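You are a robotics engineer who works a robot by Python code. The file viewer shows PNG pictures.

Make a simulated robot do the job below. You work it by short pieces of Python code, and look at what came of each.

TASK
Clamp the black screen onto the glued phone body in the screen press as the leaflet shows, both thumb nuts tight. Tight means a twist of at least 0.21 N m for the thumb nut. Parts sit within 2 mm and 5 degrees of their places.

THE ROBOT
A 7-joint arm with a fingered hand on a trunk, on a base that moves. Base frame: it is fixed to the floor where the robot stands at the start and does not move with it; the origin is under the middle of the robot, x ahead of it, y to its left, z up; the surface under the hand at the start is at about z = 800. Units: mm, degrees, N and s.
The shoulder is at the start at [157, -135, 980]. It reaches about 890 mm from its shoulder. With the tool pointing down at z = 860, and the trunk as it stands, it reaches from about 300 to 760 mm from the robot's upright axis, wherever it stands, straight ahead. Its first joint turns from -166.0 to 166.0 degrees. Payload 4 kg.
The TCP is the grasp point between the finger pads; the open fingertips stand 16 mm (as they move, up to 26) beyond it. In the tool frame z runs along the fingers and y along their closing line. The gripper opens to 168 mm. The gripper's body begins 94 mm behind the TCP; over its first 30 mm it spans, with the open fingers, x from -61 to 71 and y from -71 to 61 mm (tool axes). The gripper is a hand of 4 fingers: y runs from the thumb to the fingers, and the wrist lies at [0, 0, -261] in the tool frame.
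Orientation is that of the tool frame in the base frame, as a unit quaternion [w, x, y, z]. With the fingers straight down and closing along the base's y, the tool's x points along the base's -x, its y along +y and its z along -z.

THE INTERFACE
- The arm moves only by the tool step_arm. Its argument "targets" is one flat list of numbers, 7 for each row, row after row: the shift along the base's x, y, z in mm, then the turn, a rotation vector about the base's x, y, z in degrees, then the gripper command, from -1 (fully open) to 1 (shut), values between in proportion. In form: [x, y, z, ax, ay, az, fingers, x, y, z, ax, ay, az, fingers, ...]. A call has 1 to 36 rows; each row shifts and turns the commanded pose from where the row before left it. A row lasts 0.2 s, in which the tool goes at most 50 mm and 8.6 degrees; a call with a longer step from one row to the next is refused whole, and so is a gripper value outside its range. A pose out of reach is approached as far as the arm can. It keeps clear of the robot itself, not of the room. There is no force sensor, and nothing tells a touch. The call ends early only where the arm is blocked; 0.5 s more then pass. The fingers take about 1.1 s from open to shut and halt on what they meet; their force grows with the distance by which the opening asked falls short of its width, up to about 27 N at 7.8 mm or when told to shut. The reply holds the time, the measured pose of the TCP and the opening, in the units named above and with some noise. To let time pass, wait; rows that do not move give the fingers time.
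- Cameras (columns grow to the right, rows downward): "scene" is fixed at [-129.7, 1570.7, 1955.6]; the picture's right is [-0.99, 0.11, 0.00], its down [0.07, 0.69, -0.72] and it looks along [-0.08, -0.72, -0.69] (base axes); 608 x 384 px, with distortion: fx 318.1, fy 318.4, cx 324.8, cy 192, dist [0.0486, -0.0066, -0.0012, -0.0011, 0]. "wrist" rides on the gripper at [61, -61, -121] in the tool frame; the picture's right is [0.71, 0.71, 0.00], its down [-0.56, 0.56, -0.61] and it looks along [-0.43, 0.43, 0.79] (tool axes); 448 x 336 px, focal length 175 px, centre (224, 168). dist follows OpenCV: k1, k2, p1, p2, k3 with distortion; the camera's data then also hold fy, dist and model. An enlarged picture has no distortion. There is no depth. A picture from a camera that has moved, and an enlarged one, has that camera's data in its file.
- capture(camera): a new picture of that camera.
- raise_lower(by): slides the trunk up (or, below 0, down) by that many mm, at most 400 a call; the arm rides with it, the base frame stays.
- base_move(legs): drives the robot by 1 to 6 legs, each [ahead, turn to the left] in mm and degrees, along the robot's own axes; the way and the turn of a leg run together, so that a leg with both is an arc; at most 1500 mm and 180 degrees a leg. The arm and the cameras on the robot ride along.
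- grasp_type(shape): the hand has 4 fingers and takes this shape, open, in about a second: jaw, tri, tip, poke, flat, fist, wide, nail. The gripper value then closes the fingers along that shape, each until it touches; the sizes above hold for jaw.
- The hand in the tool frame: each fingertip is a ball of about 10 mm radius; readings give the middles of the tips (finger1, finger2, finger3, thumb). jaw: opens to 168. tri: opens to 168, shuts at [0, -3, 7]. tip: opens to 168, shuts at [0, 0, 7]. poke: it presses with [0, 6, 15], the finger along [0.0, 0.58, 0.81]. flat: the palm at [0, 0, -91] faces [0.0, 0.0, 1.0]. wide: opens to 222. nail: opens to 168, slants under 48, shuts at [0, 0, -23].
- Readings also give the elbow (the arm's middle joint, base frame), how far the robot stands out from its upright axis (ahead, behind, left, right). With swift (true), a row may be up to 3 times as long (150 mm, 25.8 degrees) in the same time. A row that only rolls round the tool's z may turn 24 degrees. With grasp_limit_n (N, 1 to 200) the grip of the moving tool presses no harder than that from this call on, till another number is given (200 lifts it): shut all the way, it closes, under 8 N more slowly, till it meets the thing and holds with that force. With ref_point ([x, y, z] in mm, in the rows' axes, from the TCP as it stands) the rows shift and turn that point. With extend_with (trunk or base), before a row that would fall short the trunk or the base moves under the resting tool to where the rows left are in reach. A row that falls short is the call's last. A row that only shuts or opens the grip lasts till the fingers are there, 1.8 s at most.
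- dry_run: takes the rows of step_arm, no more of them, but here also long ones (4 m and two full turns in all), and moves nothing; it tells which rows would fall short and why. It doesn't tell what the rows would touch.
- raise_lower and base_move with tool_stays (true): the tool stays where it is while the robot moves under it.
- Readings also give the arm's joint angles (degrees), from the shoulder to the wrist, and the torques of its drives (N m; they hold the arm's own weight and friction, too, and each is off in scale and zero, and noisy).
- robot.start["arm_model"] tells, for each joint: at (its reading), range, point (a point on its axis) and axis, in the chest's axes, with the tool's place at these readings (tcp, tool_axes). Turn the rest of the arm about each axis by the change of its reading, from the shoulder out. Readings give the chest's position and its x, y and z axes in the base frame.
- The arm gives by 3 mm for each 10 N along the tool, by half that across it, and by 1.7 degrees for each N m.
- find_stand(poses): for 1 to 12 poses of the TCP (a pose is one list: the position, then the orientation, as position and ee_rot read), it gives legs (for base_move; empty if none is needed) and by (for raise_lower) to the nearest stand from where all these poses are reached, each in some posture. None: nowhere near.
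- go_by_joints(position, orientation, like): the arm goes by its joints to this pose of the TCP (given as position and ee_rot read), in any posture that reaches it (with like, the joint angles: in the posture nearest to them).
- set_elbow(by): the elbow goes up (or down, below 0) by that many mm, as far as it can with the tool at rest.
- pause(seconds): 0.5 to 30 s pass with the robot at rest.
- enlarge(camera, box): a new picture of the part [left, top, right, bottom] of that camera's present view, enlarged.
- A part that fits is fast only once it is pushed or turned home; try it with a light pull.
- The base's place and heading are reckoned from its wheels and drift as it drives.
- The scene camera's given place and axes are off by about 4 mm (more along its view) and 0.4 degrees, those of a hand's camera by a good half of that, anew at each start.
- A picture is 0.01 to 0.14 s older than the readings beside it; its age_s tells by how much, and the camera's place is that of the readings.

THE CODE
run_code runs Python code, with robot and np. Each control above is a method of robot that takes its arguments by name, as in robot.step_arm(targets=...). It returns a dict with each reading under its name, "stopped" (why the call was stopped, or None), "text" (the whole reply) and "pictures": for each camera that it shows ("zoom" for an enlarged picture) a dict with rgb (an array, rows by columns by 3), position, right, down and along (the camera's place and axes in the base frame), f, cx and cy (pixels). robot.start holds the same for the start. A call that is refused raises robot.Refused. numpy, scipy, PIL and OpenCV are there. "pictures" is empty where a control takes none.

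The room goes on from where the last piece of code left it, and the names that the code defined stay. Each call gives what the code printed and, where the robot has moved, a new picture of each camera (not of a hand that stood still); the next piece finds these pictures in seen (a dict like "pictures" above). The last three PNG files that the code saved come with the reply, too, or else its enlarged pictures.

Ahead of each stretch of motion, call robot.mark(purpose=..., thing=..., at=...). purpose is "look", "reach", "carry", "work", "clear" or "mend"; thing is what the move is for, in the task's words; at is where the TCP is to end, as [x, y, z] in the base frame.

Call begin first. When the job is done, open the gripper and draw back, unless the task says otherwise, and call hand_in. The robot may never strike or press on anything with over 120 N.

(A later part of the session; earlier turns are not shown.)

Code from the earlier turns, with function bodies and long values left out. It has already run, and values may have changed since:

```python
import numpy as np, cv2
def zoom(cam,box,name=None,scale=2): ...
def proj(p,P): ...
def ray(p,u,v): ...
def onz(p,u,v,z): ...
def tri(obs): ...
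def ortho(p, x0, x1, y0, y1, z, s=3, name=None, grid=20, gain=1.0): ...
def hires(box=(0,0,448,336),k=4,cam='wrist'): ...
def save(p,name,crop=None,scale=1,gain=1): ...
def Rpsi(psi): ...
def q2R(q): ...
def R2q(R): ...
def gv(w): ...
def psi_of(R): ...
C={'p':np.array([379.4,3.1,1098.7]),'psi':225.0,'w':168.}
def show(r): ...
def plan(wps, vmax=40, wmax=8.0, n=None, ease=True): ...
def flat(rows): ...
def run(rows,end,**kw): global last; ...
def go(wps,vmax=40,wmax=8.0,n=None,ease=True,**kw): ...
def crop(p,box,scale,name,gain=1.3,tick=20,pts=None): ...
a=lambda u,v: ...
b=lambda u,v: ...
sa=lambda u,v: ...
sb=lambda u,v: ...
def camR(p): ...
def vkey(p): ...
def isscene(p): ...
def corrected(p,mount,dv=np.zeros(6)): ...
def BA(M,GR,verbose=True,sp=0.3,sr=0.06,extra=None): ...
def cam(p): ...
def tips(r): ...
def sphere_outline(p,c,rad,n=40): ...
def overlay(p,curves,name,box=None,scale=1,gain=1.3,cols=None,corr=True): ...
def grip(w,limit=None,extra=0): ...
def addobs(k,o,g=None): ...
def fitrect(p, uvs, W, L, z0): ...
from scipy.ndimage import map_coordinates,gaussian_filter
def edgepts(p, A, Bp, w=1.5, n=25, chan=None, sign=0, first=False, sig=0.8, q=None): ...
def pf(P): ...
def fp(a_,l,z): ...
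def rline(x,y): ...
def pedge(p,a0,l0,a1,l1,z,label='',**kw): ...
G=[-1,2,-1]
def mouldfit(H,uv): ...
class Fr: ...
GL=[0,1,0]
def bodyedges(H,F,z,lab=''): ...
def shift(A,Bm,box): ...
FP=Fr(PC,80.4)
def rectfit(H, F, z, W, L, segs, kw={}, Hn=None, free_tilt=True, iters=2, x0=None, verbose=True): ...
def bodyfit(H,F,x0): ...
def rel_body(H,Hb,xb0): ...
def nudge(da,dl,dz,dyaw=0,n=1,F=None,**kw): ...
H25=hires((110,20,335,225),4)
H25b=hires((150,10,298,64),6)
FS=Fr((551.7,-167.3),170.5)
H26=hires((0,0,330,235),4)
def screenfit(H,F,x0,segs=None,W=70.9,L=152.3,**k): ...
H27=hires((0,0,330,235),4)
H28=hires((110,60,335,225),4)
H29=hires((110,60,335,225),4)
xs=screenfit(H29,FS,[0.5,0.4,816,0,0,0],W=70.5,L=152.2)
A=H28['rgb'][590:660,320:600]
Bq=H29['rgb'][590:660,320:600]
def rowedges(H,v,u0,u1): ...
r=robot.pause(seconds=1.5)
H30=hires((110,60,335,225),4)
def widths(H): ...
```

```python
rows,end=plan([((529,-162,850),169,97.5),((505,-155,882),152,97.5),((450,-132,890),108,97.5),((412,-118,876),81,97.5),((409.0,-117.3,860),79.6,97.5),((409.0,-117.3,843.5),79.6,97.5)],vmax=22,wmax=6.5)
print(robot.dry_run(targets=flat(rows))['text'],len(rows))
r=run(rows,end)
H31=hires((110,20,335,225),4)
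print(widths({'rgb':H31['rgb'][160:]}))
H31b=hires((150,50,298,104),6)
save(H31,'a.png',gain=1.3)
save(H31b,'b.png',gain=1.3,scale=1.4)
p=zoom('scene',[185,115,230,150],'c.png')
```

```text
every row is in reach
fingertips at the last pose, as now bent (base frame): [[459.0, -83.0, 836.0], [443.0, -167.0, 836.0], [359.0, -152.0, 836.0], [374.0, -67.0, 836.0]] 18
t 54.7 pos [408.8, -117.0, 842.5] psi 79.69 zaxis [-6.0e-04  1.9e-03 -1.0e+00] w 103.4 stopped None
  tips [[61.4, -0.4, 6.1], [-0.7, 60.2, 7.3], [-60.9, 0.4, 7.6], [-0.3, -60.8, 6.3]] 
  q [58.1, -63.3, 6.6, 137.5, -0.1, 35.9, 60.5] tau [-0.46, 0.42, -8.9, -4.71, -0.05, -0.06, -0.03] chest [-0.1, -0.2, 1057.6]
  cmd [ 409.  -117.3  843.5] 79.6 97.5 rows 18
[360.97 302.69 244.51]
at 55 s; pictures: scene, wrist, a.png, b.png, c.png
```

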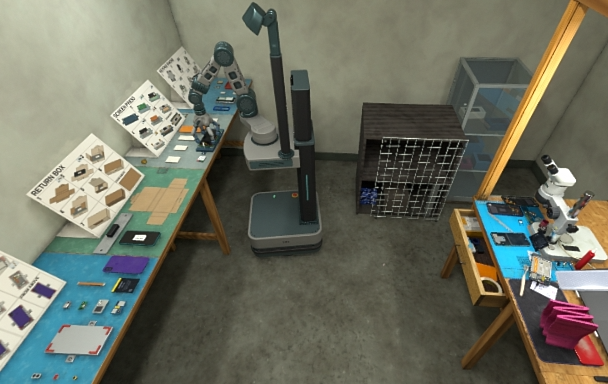

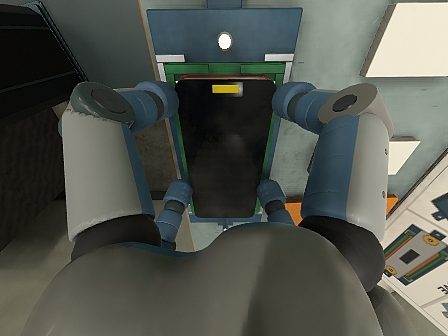

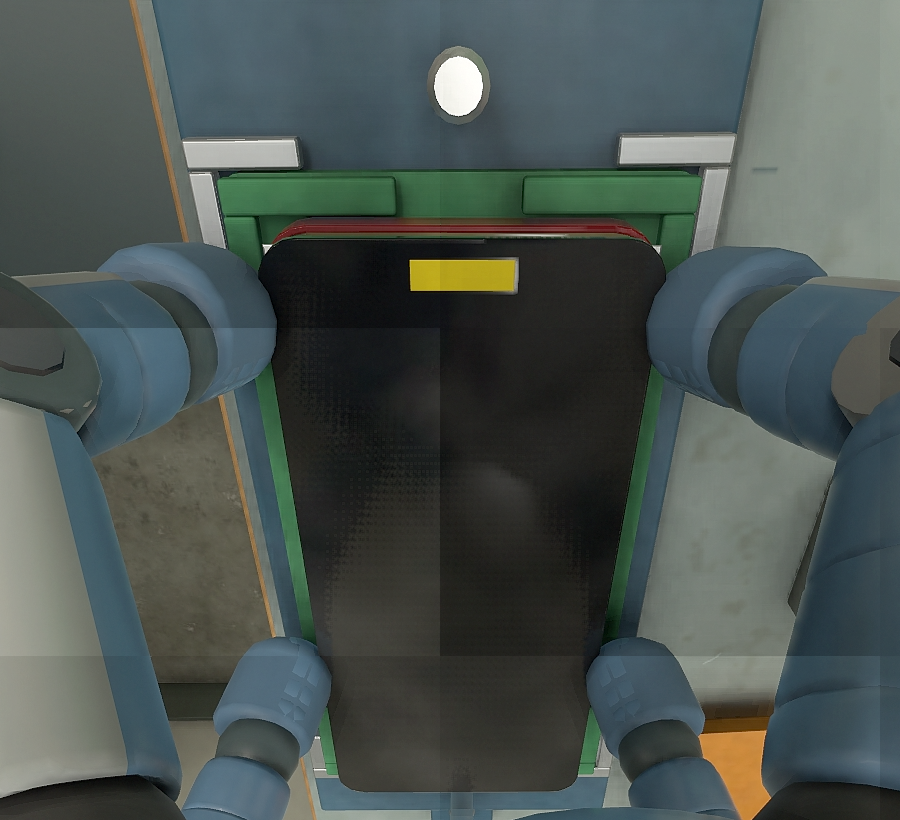

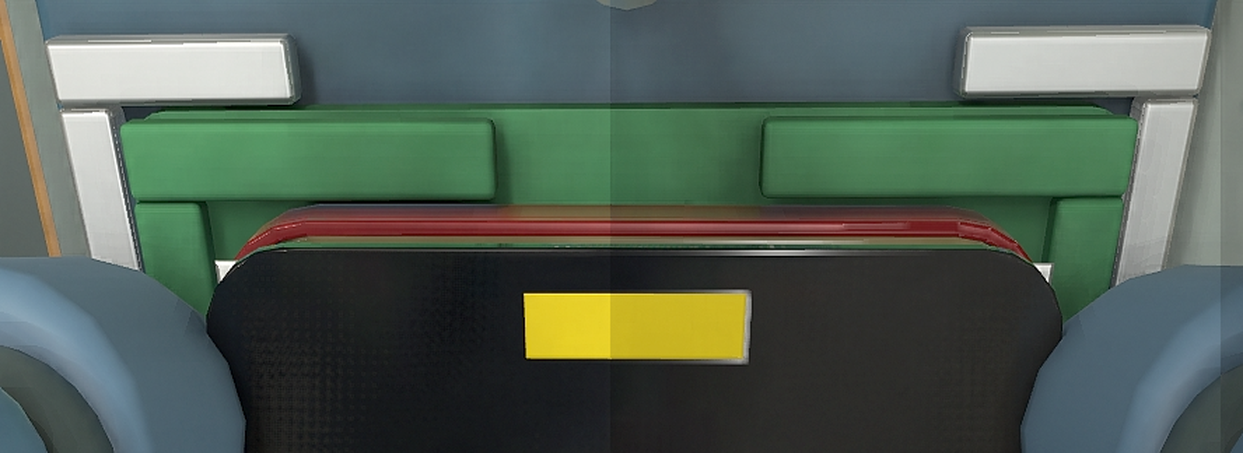

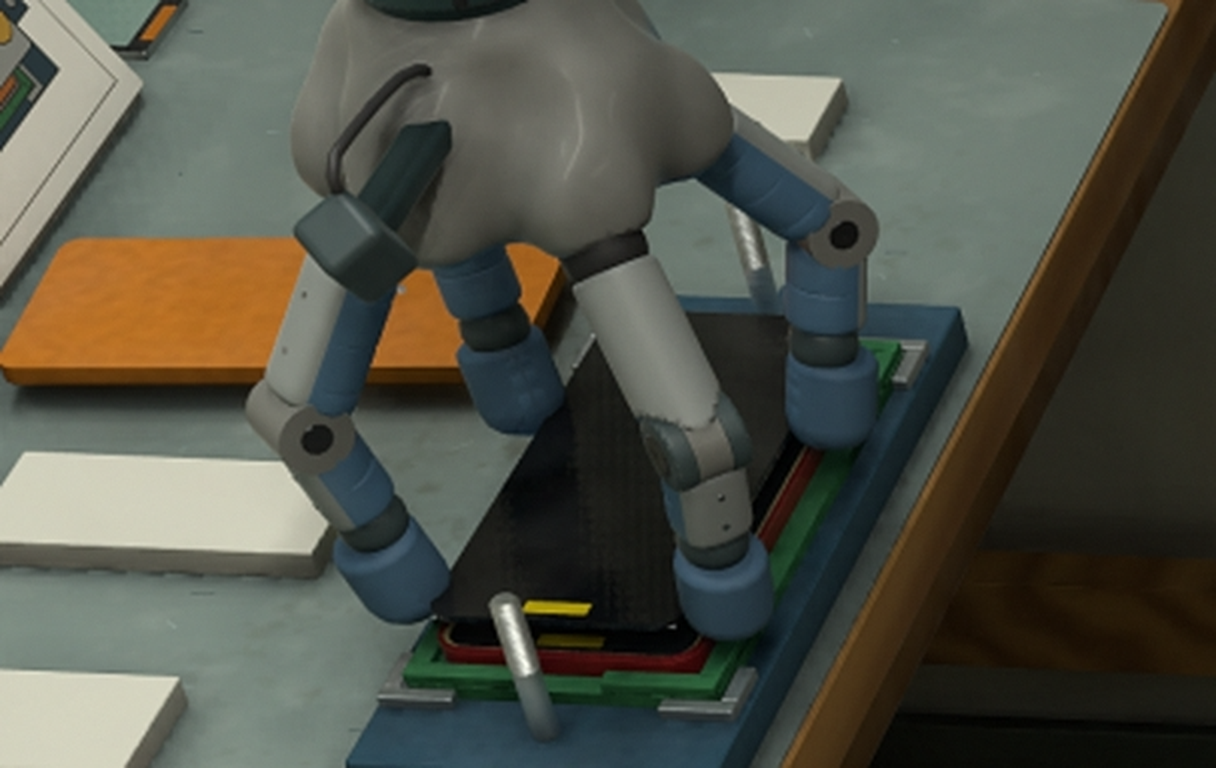

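```python
def mould_in(H,Hb,lo=-10,hi=35,quiet=True):
    z=817.8
    for i in range(2):
        c1=FP.edge(H,lo,44.0,hi,44.0,z,'mould +l',chan=G,w=2.2,sign=1,quiet=quiet);c2=FP.edge(H,lo,-43.0,hi,-43.0,z,'mould -l',chan=G,w=2.2,sign=-1,quiet=quiet)
        m=(lo+hi)/2; w=np.polyval(c1,m)-np.polyval(c2,m)
        z=cam(H)['position'][2]-(cam(H)['position'][2]-z)*87/w
    c3=FP.edge(Hb,85.6,-9,85.6,9,z-0.0,'mould near',chan=G,w=2,quiet=quiet)
    return np.array([c3[1]-84.7,(c1[1]+c2[1])/2,z,-np.degrees(c1[0]+c2[0])/2])
def rel_screen(H,Hb,x0):
    m=mould_in(H,Hb)
    segs=[('+l',-5,40,dict(sign=1)),('-l',-5,40,dict(sign=-1)),('+l',-67,-56,dict(sign=1)),('-l',-67,-56,dict(sign=-1)),('-a',-26,-8,dict(sign=1)),('-a',8,26,dict(sign=1))]
    q=cam(H); x=np.array(x0,float)
    # yellow mark as the near reference
    im=Hb['rgb'].astype(float); Y=(im[...,0]+im[...,1])/2-im[...,2]; mk=(Y>0.5*np.percentile(Y,99.5))&(im[...,1]>110)
    n,lab,st,ce=cv2.connectedComponentsWithStats(mk.astype(np.uint8)); i=1+np.argmax(st[1:,4]); uv=ce[i]+.5
    z=x[2]
    for it in range(2):
        Fq=Fr(FP.at(x[0],x[1],0),FP.ang+x[5])
        c1=Fq.edge(H,-5,35.25,40,35.25,z,chan=GL,w=1.8,sign=1,quiet=True);c2=Fq.edge(H,-5,-35.25,40,-35.25,z,chan=GL,w=1.8,sign=-1,quiet=True)
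        w=np.polyval(c1,18)-np.polyval(c2,18); z=q['position'][2]-(q['position'][2]-z)*70.5/w
        x[1]+=(c1[1]+c2[1])/2; x[5]+=-np.degrees(c1[0]+c2[0])/2
        x[0]=FP.to(onz(cam(Hb),*uv,z))[0]-70.25
    x[2]=z
    print('mould',np.round(m,2),'screen',np.round(x,2),'mark l %.2f'%FP.to(onz(cam(Hb),*uv,z))[1])
    print('screen-body: a %.2f l %.2f yaw %.2f top over body floor %.1f'%(x[0]-m[0]-0.03,x[1]-m[1]+0.08,x[5]-m[3]+0.31,z-m[2]-7.0))
    return x
xs=rel_screen(H31,H31b,[0.8,0.5,835,0,0,-0.3])
print(FP.to(onz(cam(H31),459,84,858.78)))
```

```text
mould [-7.6000e-01  3.8000e-01  8.1936e+02 -8.0000e-02] screen [-6.1000e-01 -8.8000e-01  8.3295e+02  0.0000e+00  0.0000e+00 -7.2000e-01] mark l 0.90
screen-body: a 0.11 l -1.19 yaw -0.32 top over body floor 6.6
[97.79801061  0.29689403]
at 55 s; pictures: none, as the robot has not moved
```

```python
np.set_printoptions(suppress=True,linewidth=150)
def screenfit(H,F,x0,W=70.5,L=152.2,segs=None,**k):
    segs=segs or [('+l',-5,40,dict(sign=-1)),('-l',-5,40,dict(sign=1)),('+l',-66,-54,dict(sign=-1)),('-l',-66,-54,dict(sign=1)),('+a',-24,24,dict(sign=1)),('-a',-24,24,dict(sign=-1))]
    return rectfit(H,F,0,W,L,segs,dict(chan=GL,w=1.5),x0=x0,iters=3,**k)
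for H in (H26,H27,H28): x=screenfit(H,FS,[0.5,0.4,810.75,0,0,0]); 
def markc(H,box=None):
    im=H['rgb'].astype(float); Y=(im[...,0]+im[...,1])/2-im[...,2]; mk=(Y>60)&(im[...,1]>0.8*im[...,0])&(im[...,1]<1.1*im[...,0])&(im[...,2]<0.5*im[...,1])
    n,lab,st,ce=cv2.connectedComponentsWithStats(mk.astype(np.uint8)); i=1+np.argmax(st[1:,4]); return ce[i]+.5
print('mark in screen frame',Fr(FS.at(x[0],x[1],0),FS.ang+x[5]).to(onz(cam(H28),*markc(H28),x[2])))
def rel_screen(H,Hb,x0):
    m=mould_in(H,Hb)
    q=cam(H); x=np.array(x0,float); z=x[2]; uv=markc(Hb)
    for it in range(3):
        Fq=Fr(FP.at(x[0],x[1],0),FP.ang+x[5])
        c1=Fq.edge(H,-5,35.25,40,35.25,z,chan=GL,w=1.8,sign=-1,quiet=True);c2=Fq.edge(H,-5,-35.25,40,-35.25,z,chan=GL,w=1.8,sign=1,quiet=True)
        w=np.polyval(c1,18)-np.polyval(c2,18); z=q['position'][2]-(q['position'][2]-z)*70.5/w
        x[1]+=(c1[1]+c2[1])/2; x[5]+=-np.degrees(c1[0]+c2[0])/2
        x[0]=FP.to(onz(cam(Hb),*uv,z))[0]-70.3
    x[2]=z
    print('mould',np.round(m,2),'screen',np.round(x,2),'mark l %.2f'%FP.to(onz(cam(Hb),*uv,z))[1])
    print('screen-body: a %.2f l %.2f yaw %.2f top over body floor %.1f'%(x[0]-m[0]-0.03,x[1]-m[1]+0.08,x[5]-m[3]+0.31,z-m[2]-7.0))
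    return x
xs=rel_screen(H31,H31b,[0.8,0.5,835,0,0,-0.3])
mould_in(H31,H31b,quiet=False)
FP.edge(H31b,89.5,31,89.5,47,817.46,'bracket outer');FP.edge(H31,95,50,110,50,812.76,'plate +l');FP.edge(H31,95,-50,110,-50,812.76,'plate -l')
FP.edge(H31b,76,-20,76,20,825.9,'rim outer near',chan=[1,-1,0],w=2,sign=-1);FP.edge(H31b,75,-20,75,20,825.9,'rim inner near',chan=[1,-1,0],w=2,sign=1)
FP.edge(H25b,78,-20,78,20,825.9,'H25 rim outer near',chan=[1,-1,0],w=2,sign=-1);FP.edge(H25b,77,-20,77,20,825.9,'H25 rim inner near',chan=[1,-1,0],w=2,sign=1)
print(mould_in(H25,H25b))
```

```text
a 0.52 l 0.37 z 810.70 roll 0.09 pitch 0.02 yaw 0.02 res 0.07
a -0.21 l -0.41 z 810.74 roll 0.13 pitch 0.07 yaw 0.01 res 0.08
a -0.06 l -0.46 z 810.77 roll 0.09 pitch 0.08 yaw 0.01 res 0.07
mark in screen frame [70.29235442  0.03904103]
mould [ -0.76   0.38 819.36  -0.08] screen [ -0.04   0.22 835.77   0.     0.    -0.54] mark l 0.87
screen-body: a 0.69 l -0.08 yaw -0.14 top over body floor 9.4
mould +l l=44.38 at a=12 yaw -0.09 sd 0.01 n 24
mould -l l=-43.56 at a=12 yaw -0.08 sd 0.02 n 25
mould +l l=43.90 at a=12 yaw -0.07 sd 0.01 n 25
mould -l l=-43.10 at a=12 yaw -0.10 sd 0.01 n 24
mould near a=83.94 at l=0 yaw -0.37 sd 0.03 n 24
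code26:28: RankWarning: Polyfit may be poorly conditioned
  co=np.polyfit(x[k],y[k],1);e=y-np.polyval(co,x);k=np.abs(e)<max(2.5*1.48*np.median(np.abs(e)),.04)
code26:28: RankWarning: Polyfit may be poorly conditioned
  co=np.polyfit(x[k],y[k],1);e=y-np.polyval(co,x);k=np.abs(e)<max(2.5*1.48*np.median(np.abs(e)),.04)
code26:28: RankWarning: Polyfit may be poorly conditioned
  co=np.polyfit(x[k],y[k],1);e=y-np.polyval(co,x);k=np.abs(e)<max(2.5*1.48*np.median(np.abs(e)),.04)
code26:28: RankWarning: Polyfit may be poorly conditioned
  co=np.polyfit(x[k],y[k],1);e=y-np.polyval(co,x);k=np.abs(e)<max(2.5*1.48*np.median(np.abs(e)),.04)
bracket outer a=99.95 at l=39 yaw 81.81 sd 0.00 n 1
plate +l l=51.04 at a=102 yaw -0.27 sd 0.04 n 20
plate -l l=-50.42 at a=102 yaw 0.23 sd 0.01 n 21
rim outer near a=76.20 at l=0 yaw 2.54 sd 1.06 n 25
rim inner near a=75.11 at l=0 yaw -0.45 sd 0.01 n 25
H25 rim outer near a=78.30 at l=0 yaw -0.42 sd 0.01 n 25
H25 rim inner near a=77.13 at l=0 yaw -0.31 sd 0.01 n 25
[  0.91323527   0.14008885 818.98520723  -0.04650343]
at 55 s; pictures: none, as the robot has not moved
```

```python
def rel_screen2(H,Hb,x0):
    x=rel_screen(H,Hb,x0); m=mould_in(H,Hb); zf=m[2]+5.88
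    c=FP.edge(Hb,m[0]+76.0,-20,m[0]+76.0,20,zf+1.0,'rim inner near',chan=[1,-1,0],w=1.2,sign=1)
    print('by rim: a %.2f, top over floor %.1f'%(x[0]-(c[1]-76.18),x[2]-zf)); return x
r=nudge(-1.0,0,-3.3,0,n=3)
H32=hires((110,20,335,225),4);H32b=hires((150,50,298,104),6)
xs=rel_screen2(H32,H32b,[0,0.2,832.5,0,0,-0.5])
save(H32b,'b.png',gain=1.3,scale=1.4)
```

```text
t 55.4 pos [409.5, -117.4, 840.4] psi 79.69 zaxis [ 0.0013  0.0025 -1.    ] w 103.4 stopped None
  tips [[61.4, -0.4, 6.1], [-0.7, 60.2, 7.3], [-60.9, 0.4, 7.6], [-0.3, -60.8, 6.3]] 
  q [58.2, -63.1, 7.3, 137.7, -0.1, 35.0, 60.2] tau [0.4, 0.54, -8.95, -4.81, -0.07, -0.07, -0.03] chest [-0.1, -0.2, 1057.6]
  cmd [ 408.83 -118.29  840.2 ] 79.6 97.5 rows 3
mould [  0.49   1.05 818.85  -0.04] screen [ -0.07   0.98 831.62   0.     0.    -0.45] mark l 1.54
screen-body: a -0.59 l 0.01 yaw -0.10 top over body floor 5.8
rim inner near a=76.52 at l=0 yaw -0.40 sd 0.01 n 25
by rim: a -0.41, top over floor 6.9
at 55 s; pictures: scene, wrist, b.png
```

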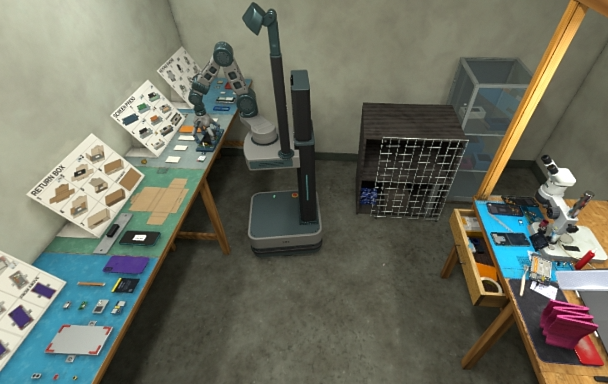

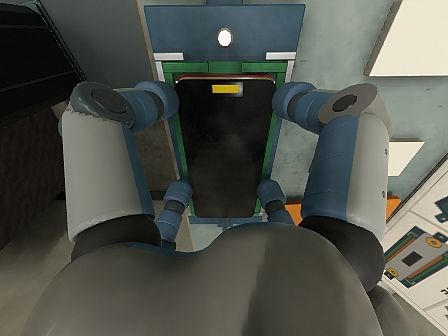

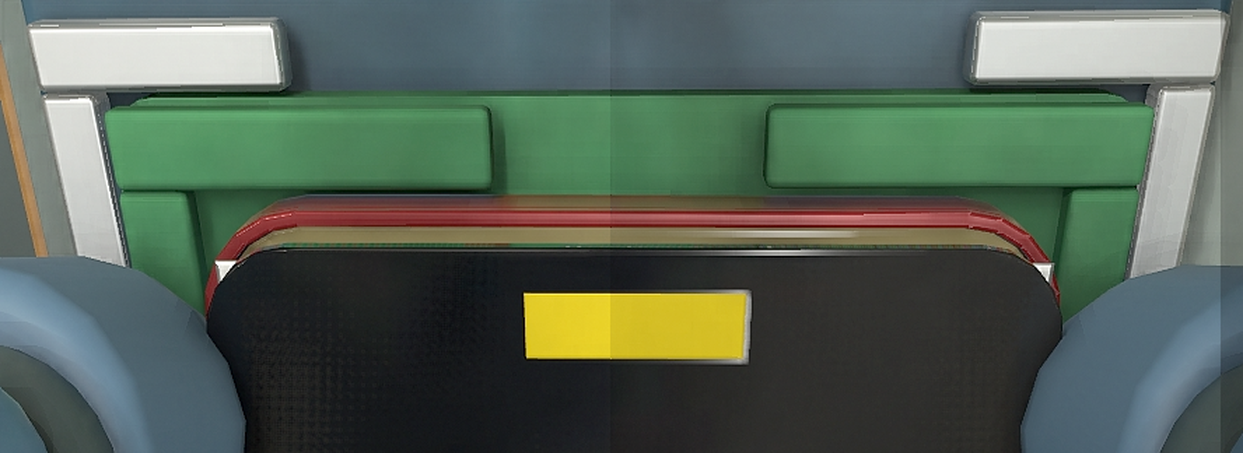

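```python
r=nudge(0.5,0,-1.6,0,n=2)
H33=hires((110,20,335,225),4);H33b=hires((150,50,298,104),6)
xs=rel_screen2(H33,H33b,[0,0.6,830.5,0,0,-0.5])
print(widths({'rgb':H33['rgb'][160:]}))
save(H33b,'b.png',gain=1.3,scale=1.4)
```

```text
t 55.9 pos [409.6, -118.9, 839.0] psi 79.69 zaxis [ 0.0019  0.0006 -1.    ] w 103.4 stopped None
  tips [[61.4, -0.4, 6.1], [-0.7, 60.2, 7.3], [-60.9, 0.4, 7.6], [-0.3, -60.8, 6.3]] 
  q [58.2, -63.1, 7.5, 137.8, -0.1, 34.7, 60.1] tau [-0.22, 0.62, -8.18, -4.44, -0.1, -0.08, -0.02] chest [-0.2, -0.2, 1057.6]
  cmd [ 408.92 -117.79  838.6 ] 79.6 97.5 rows 2
mould [  0.78   0.79 818.42  -0.09] screen [  0.14   0.68 830.47   0.     0.    -0.47] mark l 1.40
screen-body: a -0.67 l -0.03 yaw -0.07 top over body floor 5.1
rim inner near a=76.78 at l=0 yaw -0.39 sd 0.01 n 25
by rim: a -0.46, top over floor 6.2
[362.14 304.04 246.88]
at 56 s; pictures: scene, wrist, b.png
```

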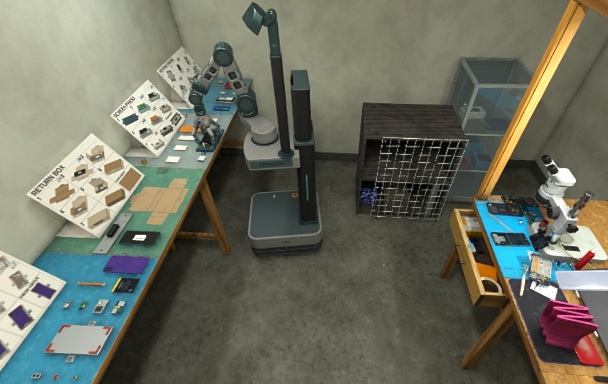

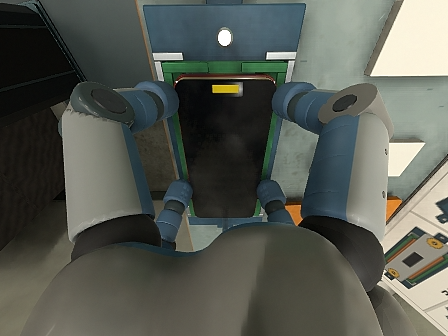

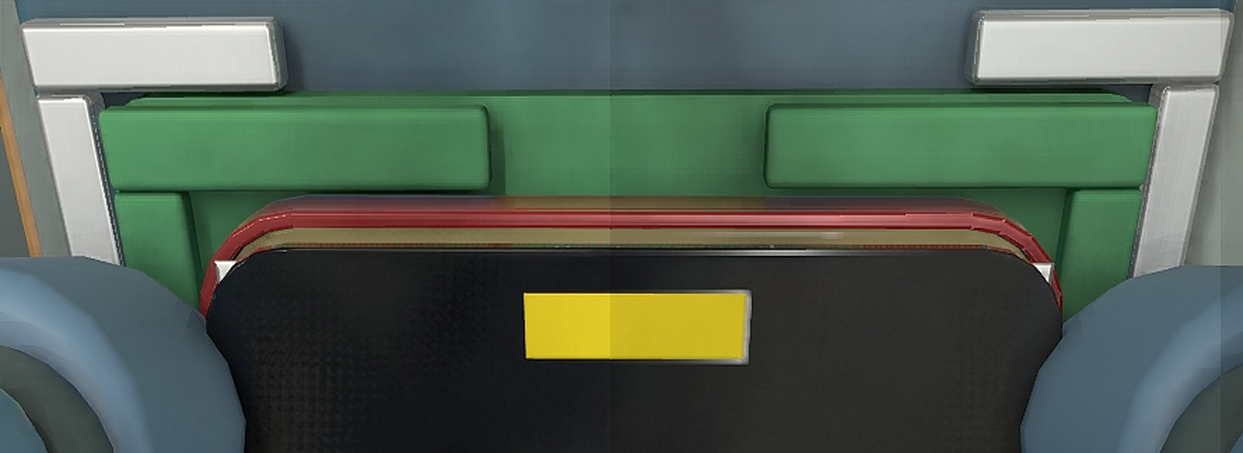

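```python
robot.mark(purpose='clear',thing='black screen',at=[409,-117,838.6])
d=0.8*FP.u
rows=[[d[0],d[1],0,0,0,0,gv(97.5)]]+[[0,0,0,0,0,0,gv(w)] for w in (101,104.3,107.6,110.9,114.2,118)]
r=run(rows,np.r_[C['p']+np.r_[d,0],C['psi'],118])
H34=hires((110,20,335,225),4);H34b=hires((150,50,298,104),6)
save(H34,'a.png',gain=1.3);save(H34b,'b.png',gain=1.3,scale=1.4)
p=zoom('scene',[195,120,225,150],'c.png')
xs=rel_screen2(H34,H34b,[0,0.6,827,0,0,-0.5])
```

```text
t 57.7 pos [409.7, -116.3, 838.7] psi 79.69 zaxis [ 0.0019  0.0006 -1.    ] w 118.8 stopped None
  tips [[67.5, -0.6, 6.2], [-0.2, 68.5, 7.1], [-67.5, 0.0, 7.1], [0.0, -68.2, 7.1]] 
  q [58.1, -63.1, 7.5, 137.8, -0.1, 34.6, 60.3] tau [-0.12, 0.18, -8.94, -4.7, -0.04, 0.01, 0.02] chest [-0.2, -0.2, 1057.6]
  cmd [ 409.05 -117.    838.6 ] 79.6 118.0 rows 7
mould [  1.27   0.2  819.32  -0.04] screen [  3.48   0.2  831.02   0.     0.     0.22] mark l 0.78
screen-body: a 2.19 l 0.07 yaw 0.57 top over body floor 4.7
rim inner near a=77.69 at l=0 yaw -1.07 sd 0.42 n 24
by rim: a 1.97, top over floor 5.8
at 58 s; pictures: scene, wrist, a.png, b.png, c.png
```

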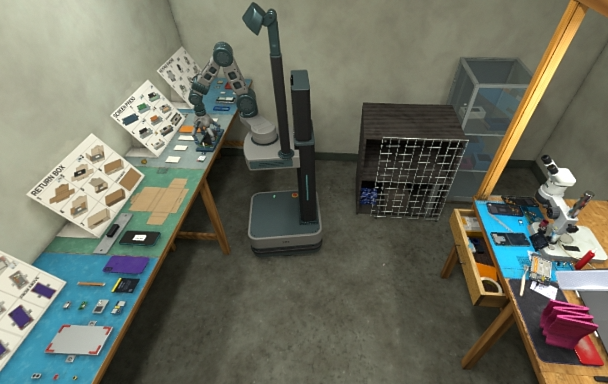

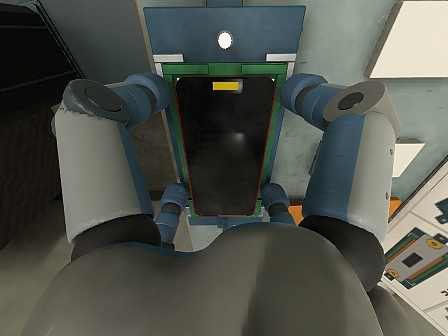

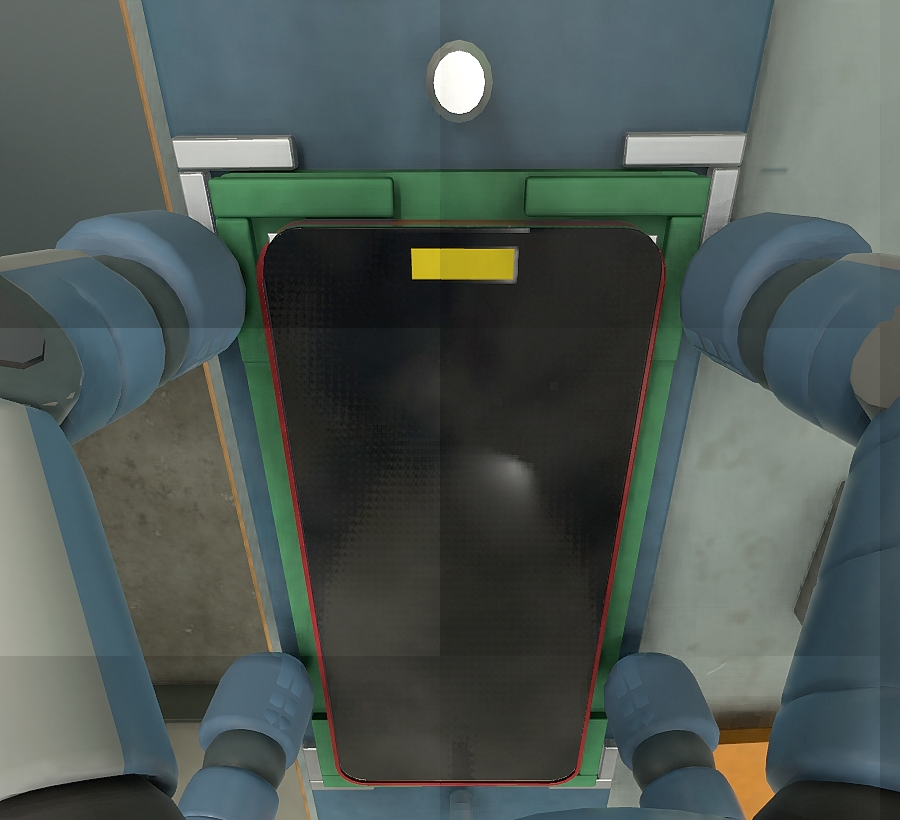

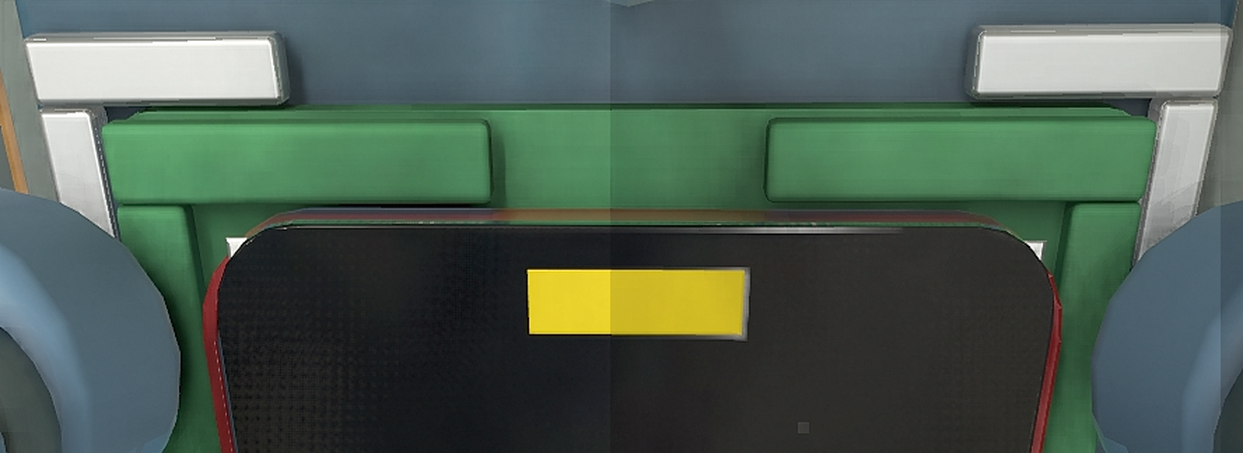

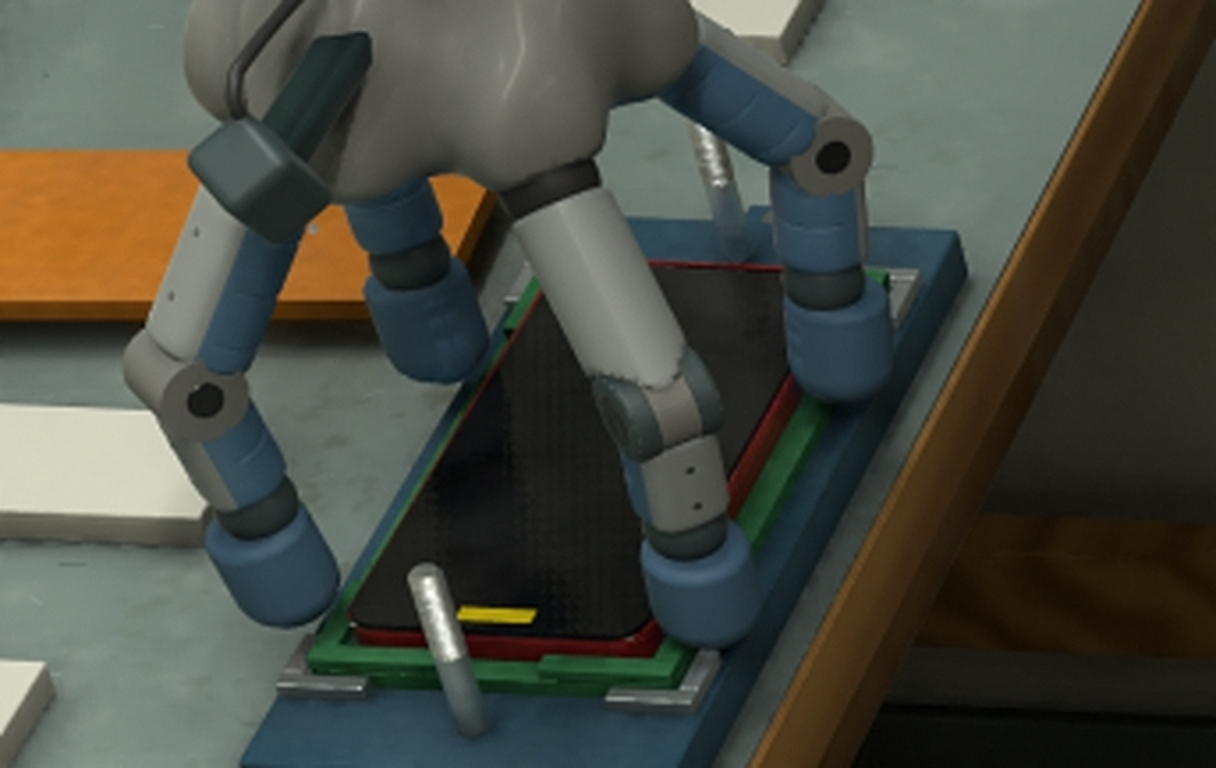

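```python
H34c=hires((186,185,262,239),6)
save(H34c,'c.png',gain=1.6,scale=2.6)
def screenfit2(H,x0):
    segs=[('+l',-10,45,dict(sign=-1)),('-l',-10,45,dict(sign=1)),('+l',-66,-15,dict(sign=-1)),('-l',-66,-15,dict(sign=1)),('+l',45,66,dict(sign=-1)),('-l',45,66,dict(sign=1)),('+a',-24,24,dict(sign=1,chan=[1,1,1],w=.6)),('-a',-24,24,dict(sign=-1))]
    return rectfit(H,FP,0,70.5,152.2,segs,dict(chan=[1,0,0],w=1.2),x0=x0,iters=3)
x=screenfit2(H34,[3,0.2,828.5,0,0,0.2])
q=cam(H34b)
print('mark',[np.round(FP.to(onz(q,u/1.4,v/1.4,829)),2) for u,v in[(527,269),(747,269),(745,336),(529,335)]])
q=cam(H33b)
print('mark33',[np.round(FP.to(onz(q,u/1.4,v/1.4,830.47)),2) for u,v in[(524,293),(749,292),(747,360),(526,359)]])
crop(H34,(230,200,330,340),7,'a.png',gain=1.8);crop(H34,(600,200,700,340),7,'b.png',gain=1.8)
```

```text
a 2.69 l 0.15 z 827.32 roll -0.04 pitch -0.05 yaw -0.44 res 0.14
mark [array([75.88, -8.06]), array([75.8 ,  9.82]), array([70.68,  9.91]), array([70.83, -8.12])]
mark33 [array([73.04, -7.56]), array([73.02, 10.62]), array([67.81, 10.7 ]), array([67.98, -7.62])]
at 58 s; pictures: c.png, a.png, b.png
```

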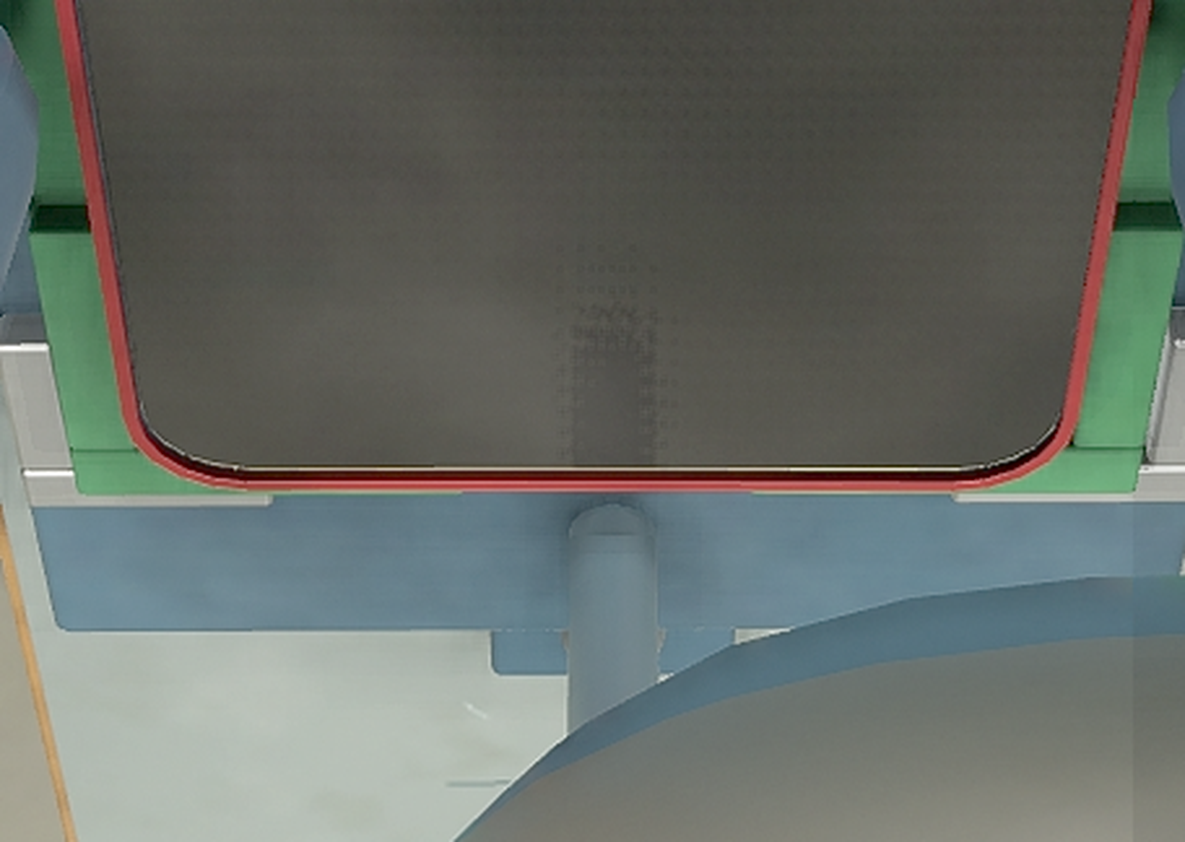

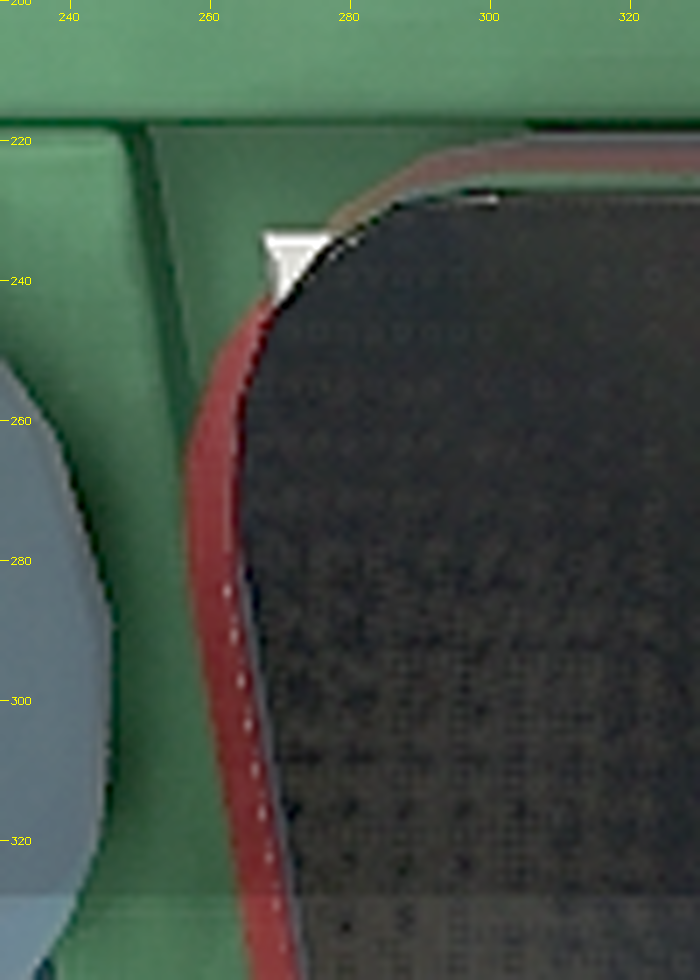

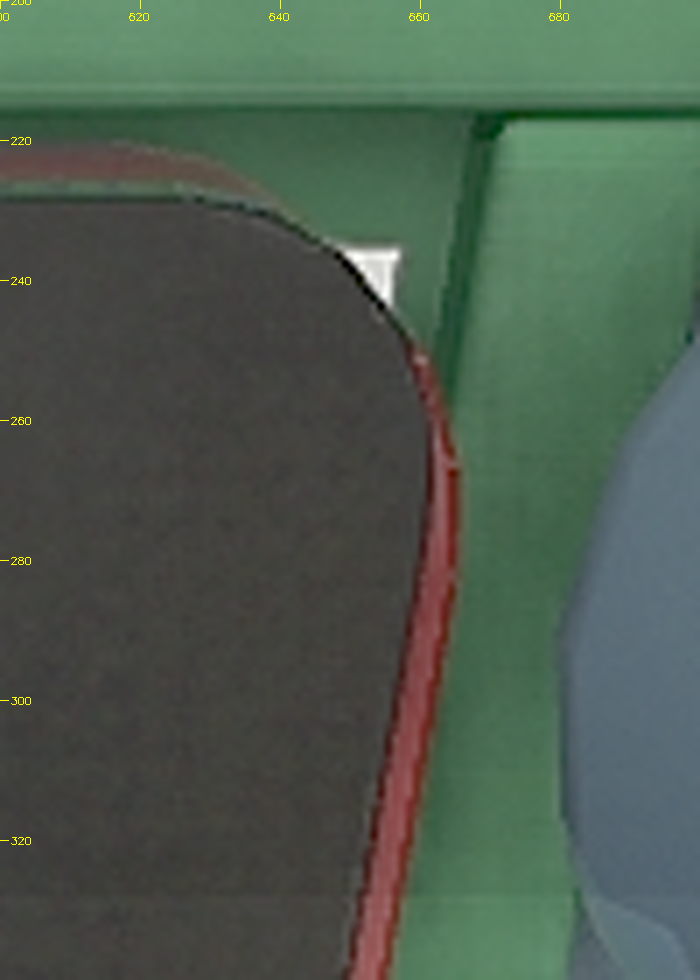

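```python
H34d=hires((165,70,285,220),6)
zr=826.2
for a0 in (62,45,25,5,-15,-35,-55):
    o=[]
    for sg in (1,-1):
        c1=FP.edge(H34d,a0-7,sg*37+0.2,a0+7,sg*37+0.2,zr,chan=[1,-1,0],w=1.2,sign=sg,quiet=True)
        c2=FP.edge(H34d,a0-7,sg*35.7+0.2,a0+7,sg*35.7+0.2,zr,chan=[1,-0.3,0],w=1.2,sign=-sg,quiet=True)
        o+=[np.polyval(c1,a0),np.polyval(c2,a0)]
    print(a0,np.round(o,2),'rim w %.2f screen w %.2f'%(o[0]-o[2],o[1]-o[3]),'screen top over zr %.2f'%((cam(H34d)['position'][2]-zr)*(1-70.5/(o[1]-o[3]))),'dl %.2f'%((o[1]+o[3]-o[0]-o[2])/2))
for a0 in (60,25,5,-15,-60):
    o=[np.polyval(FP.edge(H25,a0-7,sg*37+0.2,a0+7,sg*37+0.2,825.9,chan=[1,-1,0],w=1.2,sign=sg,quiet=True),a0) for sg in(1,-1)]
    print('H25',a0,round(o[0]-o[1],2))
FP.edge(H34c,-76,-20,-76,20,zr,'far rim outer',chan=[1,-1,0],w=1.5,sign=1)
FP.edge(H25,-76.5,-20,-76.5,20,825.9,'H25 far rim outer',chan=[1,-1,0],w=1.5,sign=1)
FP.edge(H34c,-73.5,-20,-73.5,20,827.4,'far screen edge (glue gleam)',chan=[1,1,0],w=1.5,sign=-1)
FP.edge(H34b,78.7,-20,78.7,-5,827.4,'near screen top edge',chan=[0,1,0],w=.8,sign=1)
save(H34d,'a.png',gain=1.6,scale=1.3)
```

```text
62 [ 37.17  36.22 -36.17 -35.01] rim w 73.34 screen w 71.23 screen top over zr 1.36 dl 0.10
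45 [ 37.06  36.06 -36.27 -35.1 ] rim w 73.33 screen w 71.16 screen top over zr 1.24 dl 0.08
25 [ 36.94  35.86 -36.4  -35.25] rim w 73.34 screen w 71.11 screen top over zr 1.15 dl 0.04
5 [ 36.82  35.67 -36.53 -35.37] rim w 73.35 screen w 71.04 screen top over zr 1.01 dl 0.01
-15 [ 36.71  35.5  -36.67 -35.49] rim w 73.37 screen w 71.00 screen top over zr 0.93 dl -0.02
-35 [ 36.58  35.41 -36.8  -35.62] rim w 73.38 screen w 71.03 screen top over zr 0.99 dl 0.01
-55 [ 36.46  35.27 -36.93 -35.74] rim w 73.39 screen w 71.01 screen top over zr 0.96 dl -0.00
H25 60 73.35
H25 25 73.36
H25 5 73.36
H25 -15 73.37
H25 -60 73.44
far rim outer a=-76.25 at l=0 yaw -0.43 sd 0.03 n 25
H25 far rim outer a=-76.44 at l=0 yaw -0.50 sd 0.06 n 25
far screen edge (glue gleam) a=-73.34 at l=0 yaw -0.35 sd 0.01 n 25
near screen top edge a=78.89 at l=-12 yaw -0.43 sd 0.01 n 25
at 58 s; pictures: a.png
```

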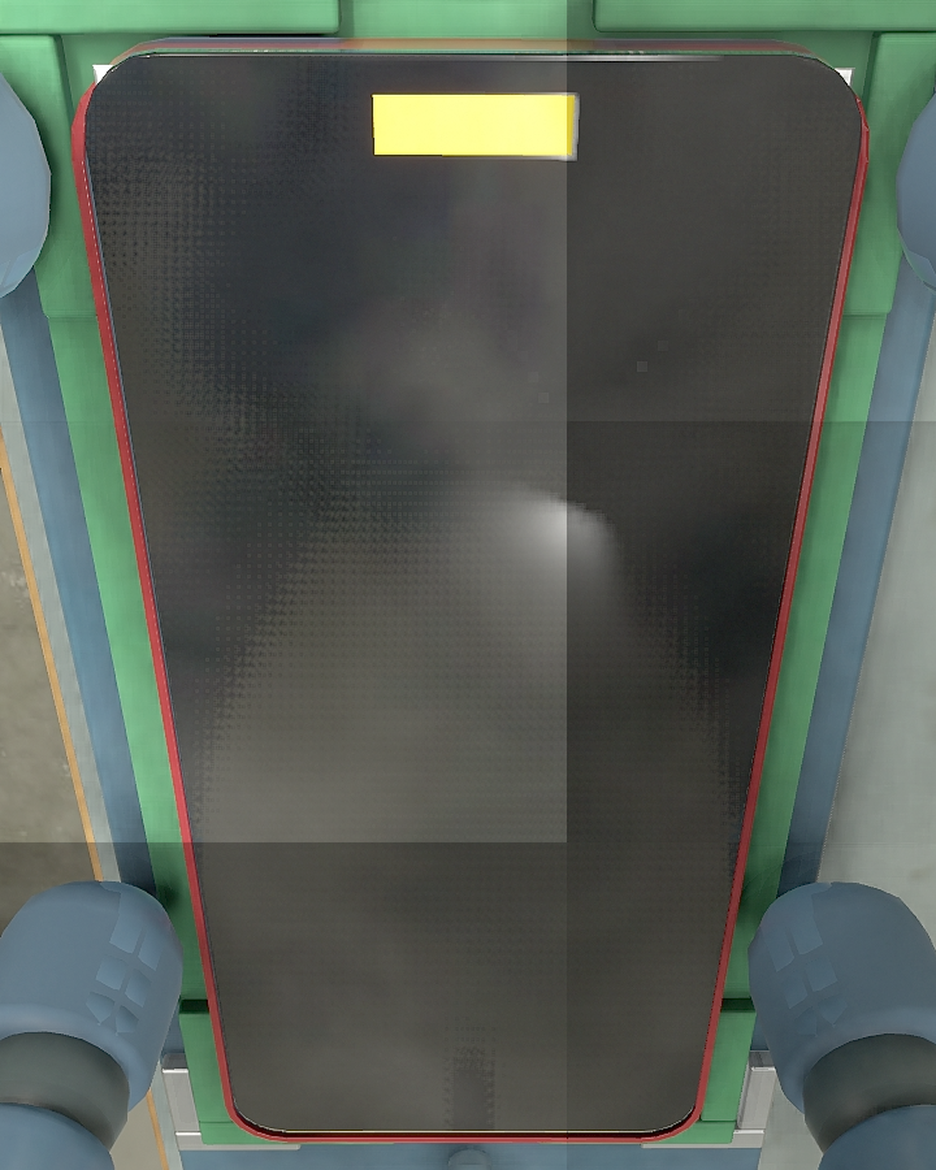

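```python
robot.mark(purpose='mend',thing='black screen',at=[408.7,-119.5,842.5])
rows=[[0,0,9.5,0,0,0,gv(118)],[0,0,1,0,0,0,gv(85)],[0,0,0,0,0,0,gv(58)],[0,0,-3,0,0,0,gv(58)],[0,0,-2.2,0,0,0,gv(58)],[0,0,-1.0,0,0,0,gv(58)]]
r=run(rows,np.r_[C['p']+[0,0,4.3],C['psi'],58],grasp_limit_n=12)
H35=hires((110,20,335,225),4);H35b=hires((150,50,298,104),6)
save(H35,'a.png',gain=1.3);save(H35b,'b.png',gain=1.3,scale=1.4)
p=zoom('scene',[195,120,225,150],'c.png')
```

```text
t 60.1 pos [407.8, -118.1, 844.4] psi 79.69 zaxis [-0.0012  0.0038 -1.    ] w 57.9 stopped None
  tips [[37.4, -0.6, 5.8], [-0.3, 37.7, 6.5], [-38.2, -0.2, 6.1], [-0.6, -37.8, 6.4]] 
  q [58.0, -62.9, 6.4, 137.6, -0.3, 36.0, 60.2] tau [0.27, 0.6, -7.56, -4.53, -0.05, -0.01, -0.02] chest [-0.3, -0.2, 1057.7]
  cmd [ 409.05 -117.    842.9 ] 79.6 58.0 rows 6
at 60 s; pictures: scene, wrist, a.png, b.png, c.png
```

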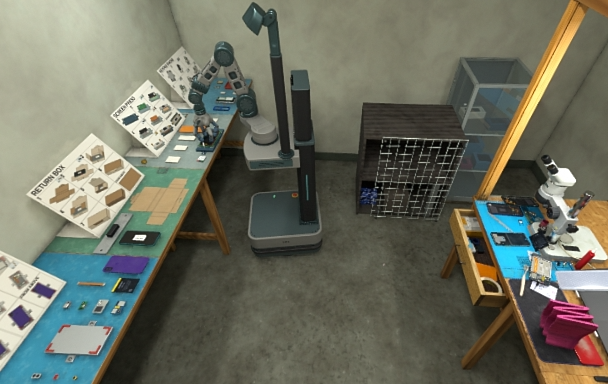

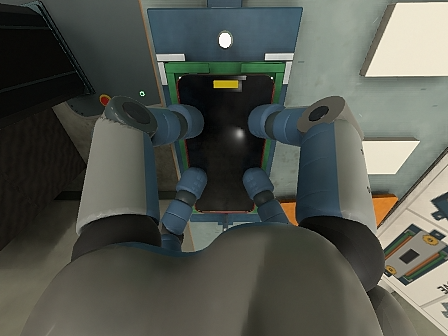

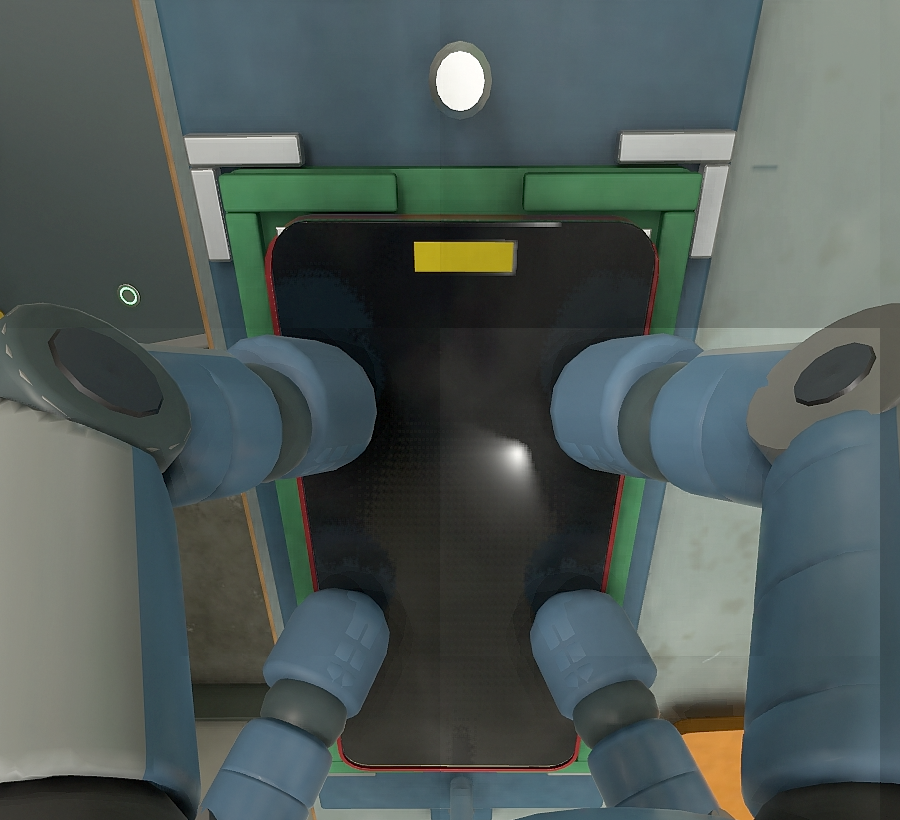

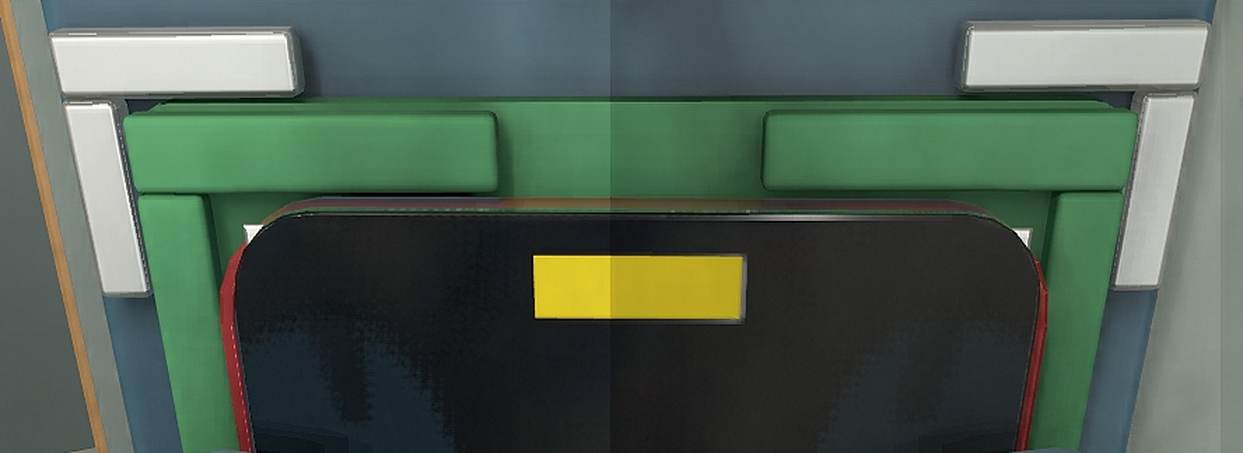

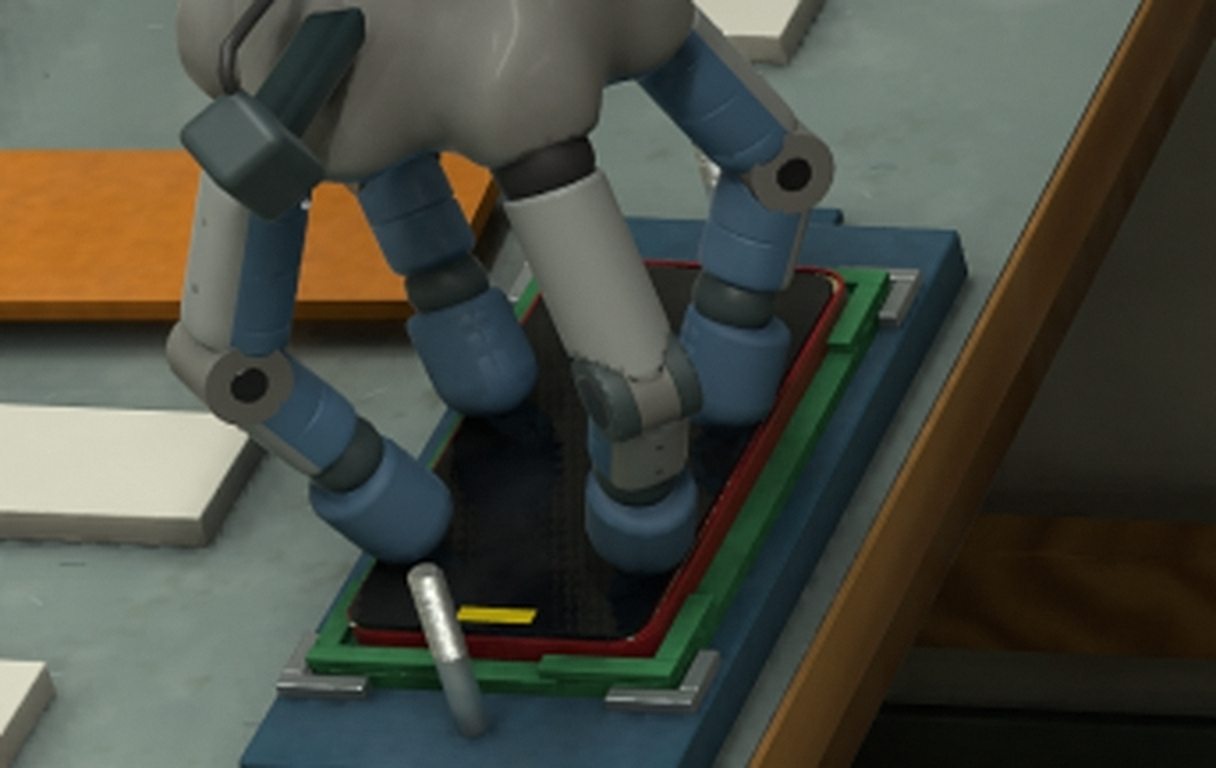

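```python
r=nudge(-2.5,0,0,0,n=3)
H36=hires((110,20,335,225),4);H36b=hires((150,50,298,104),6);H36c=hires((186,180,262,234),6)
save(H36,'a.png',gain=1.3);save(H36b,'b.png',gain=1.3,scale=1.4);save(H36c,'c.png',gain=1.6,scale=2.4)
```

```text
t 61.2 pos [407.8, -119.3, 842.9] psi 79.69 zaxis [ 0.0013  0.0025 -1.    ] w 52.6 stopped None
  tips [[30.1, -0.5, 4.9], [-0.4, 30.6, 4.5], [-30.2, 0.7, 3.5], [-0.3, -32.7, 5.1]] 
  q [58.3, -62.7, 6.5, 137.7, -0.2, 35.7, 59.8] tau [-0.6, 0.23, -8.53, -4.64, 0.04, -0.08, 0.0] chest [-0.2, -0.3, 1057.5]
  cmd [ 408.63 -119.47  842.9 ] 79.6 58.0 rows 3
at 61 s; pictures: scene, wrist, a.png, b.png, c.png
```

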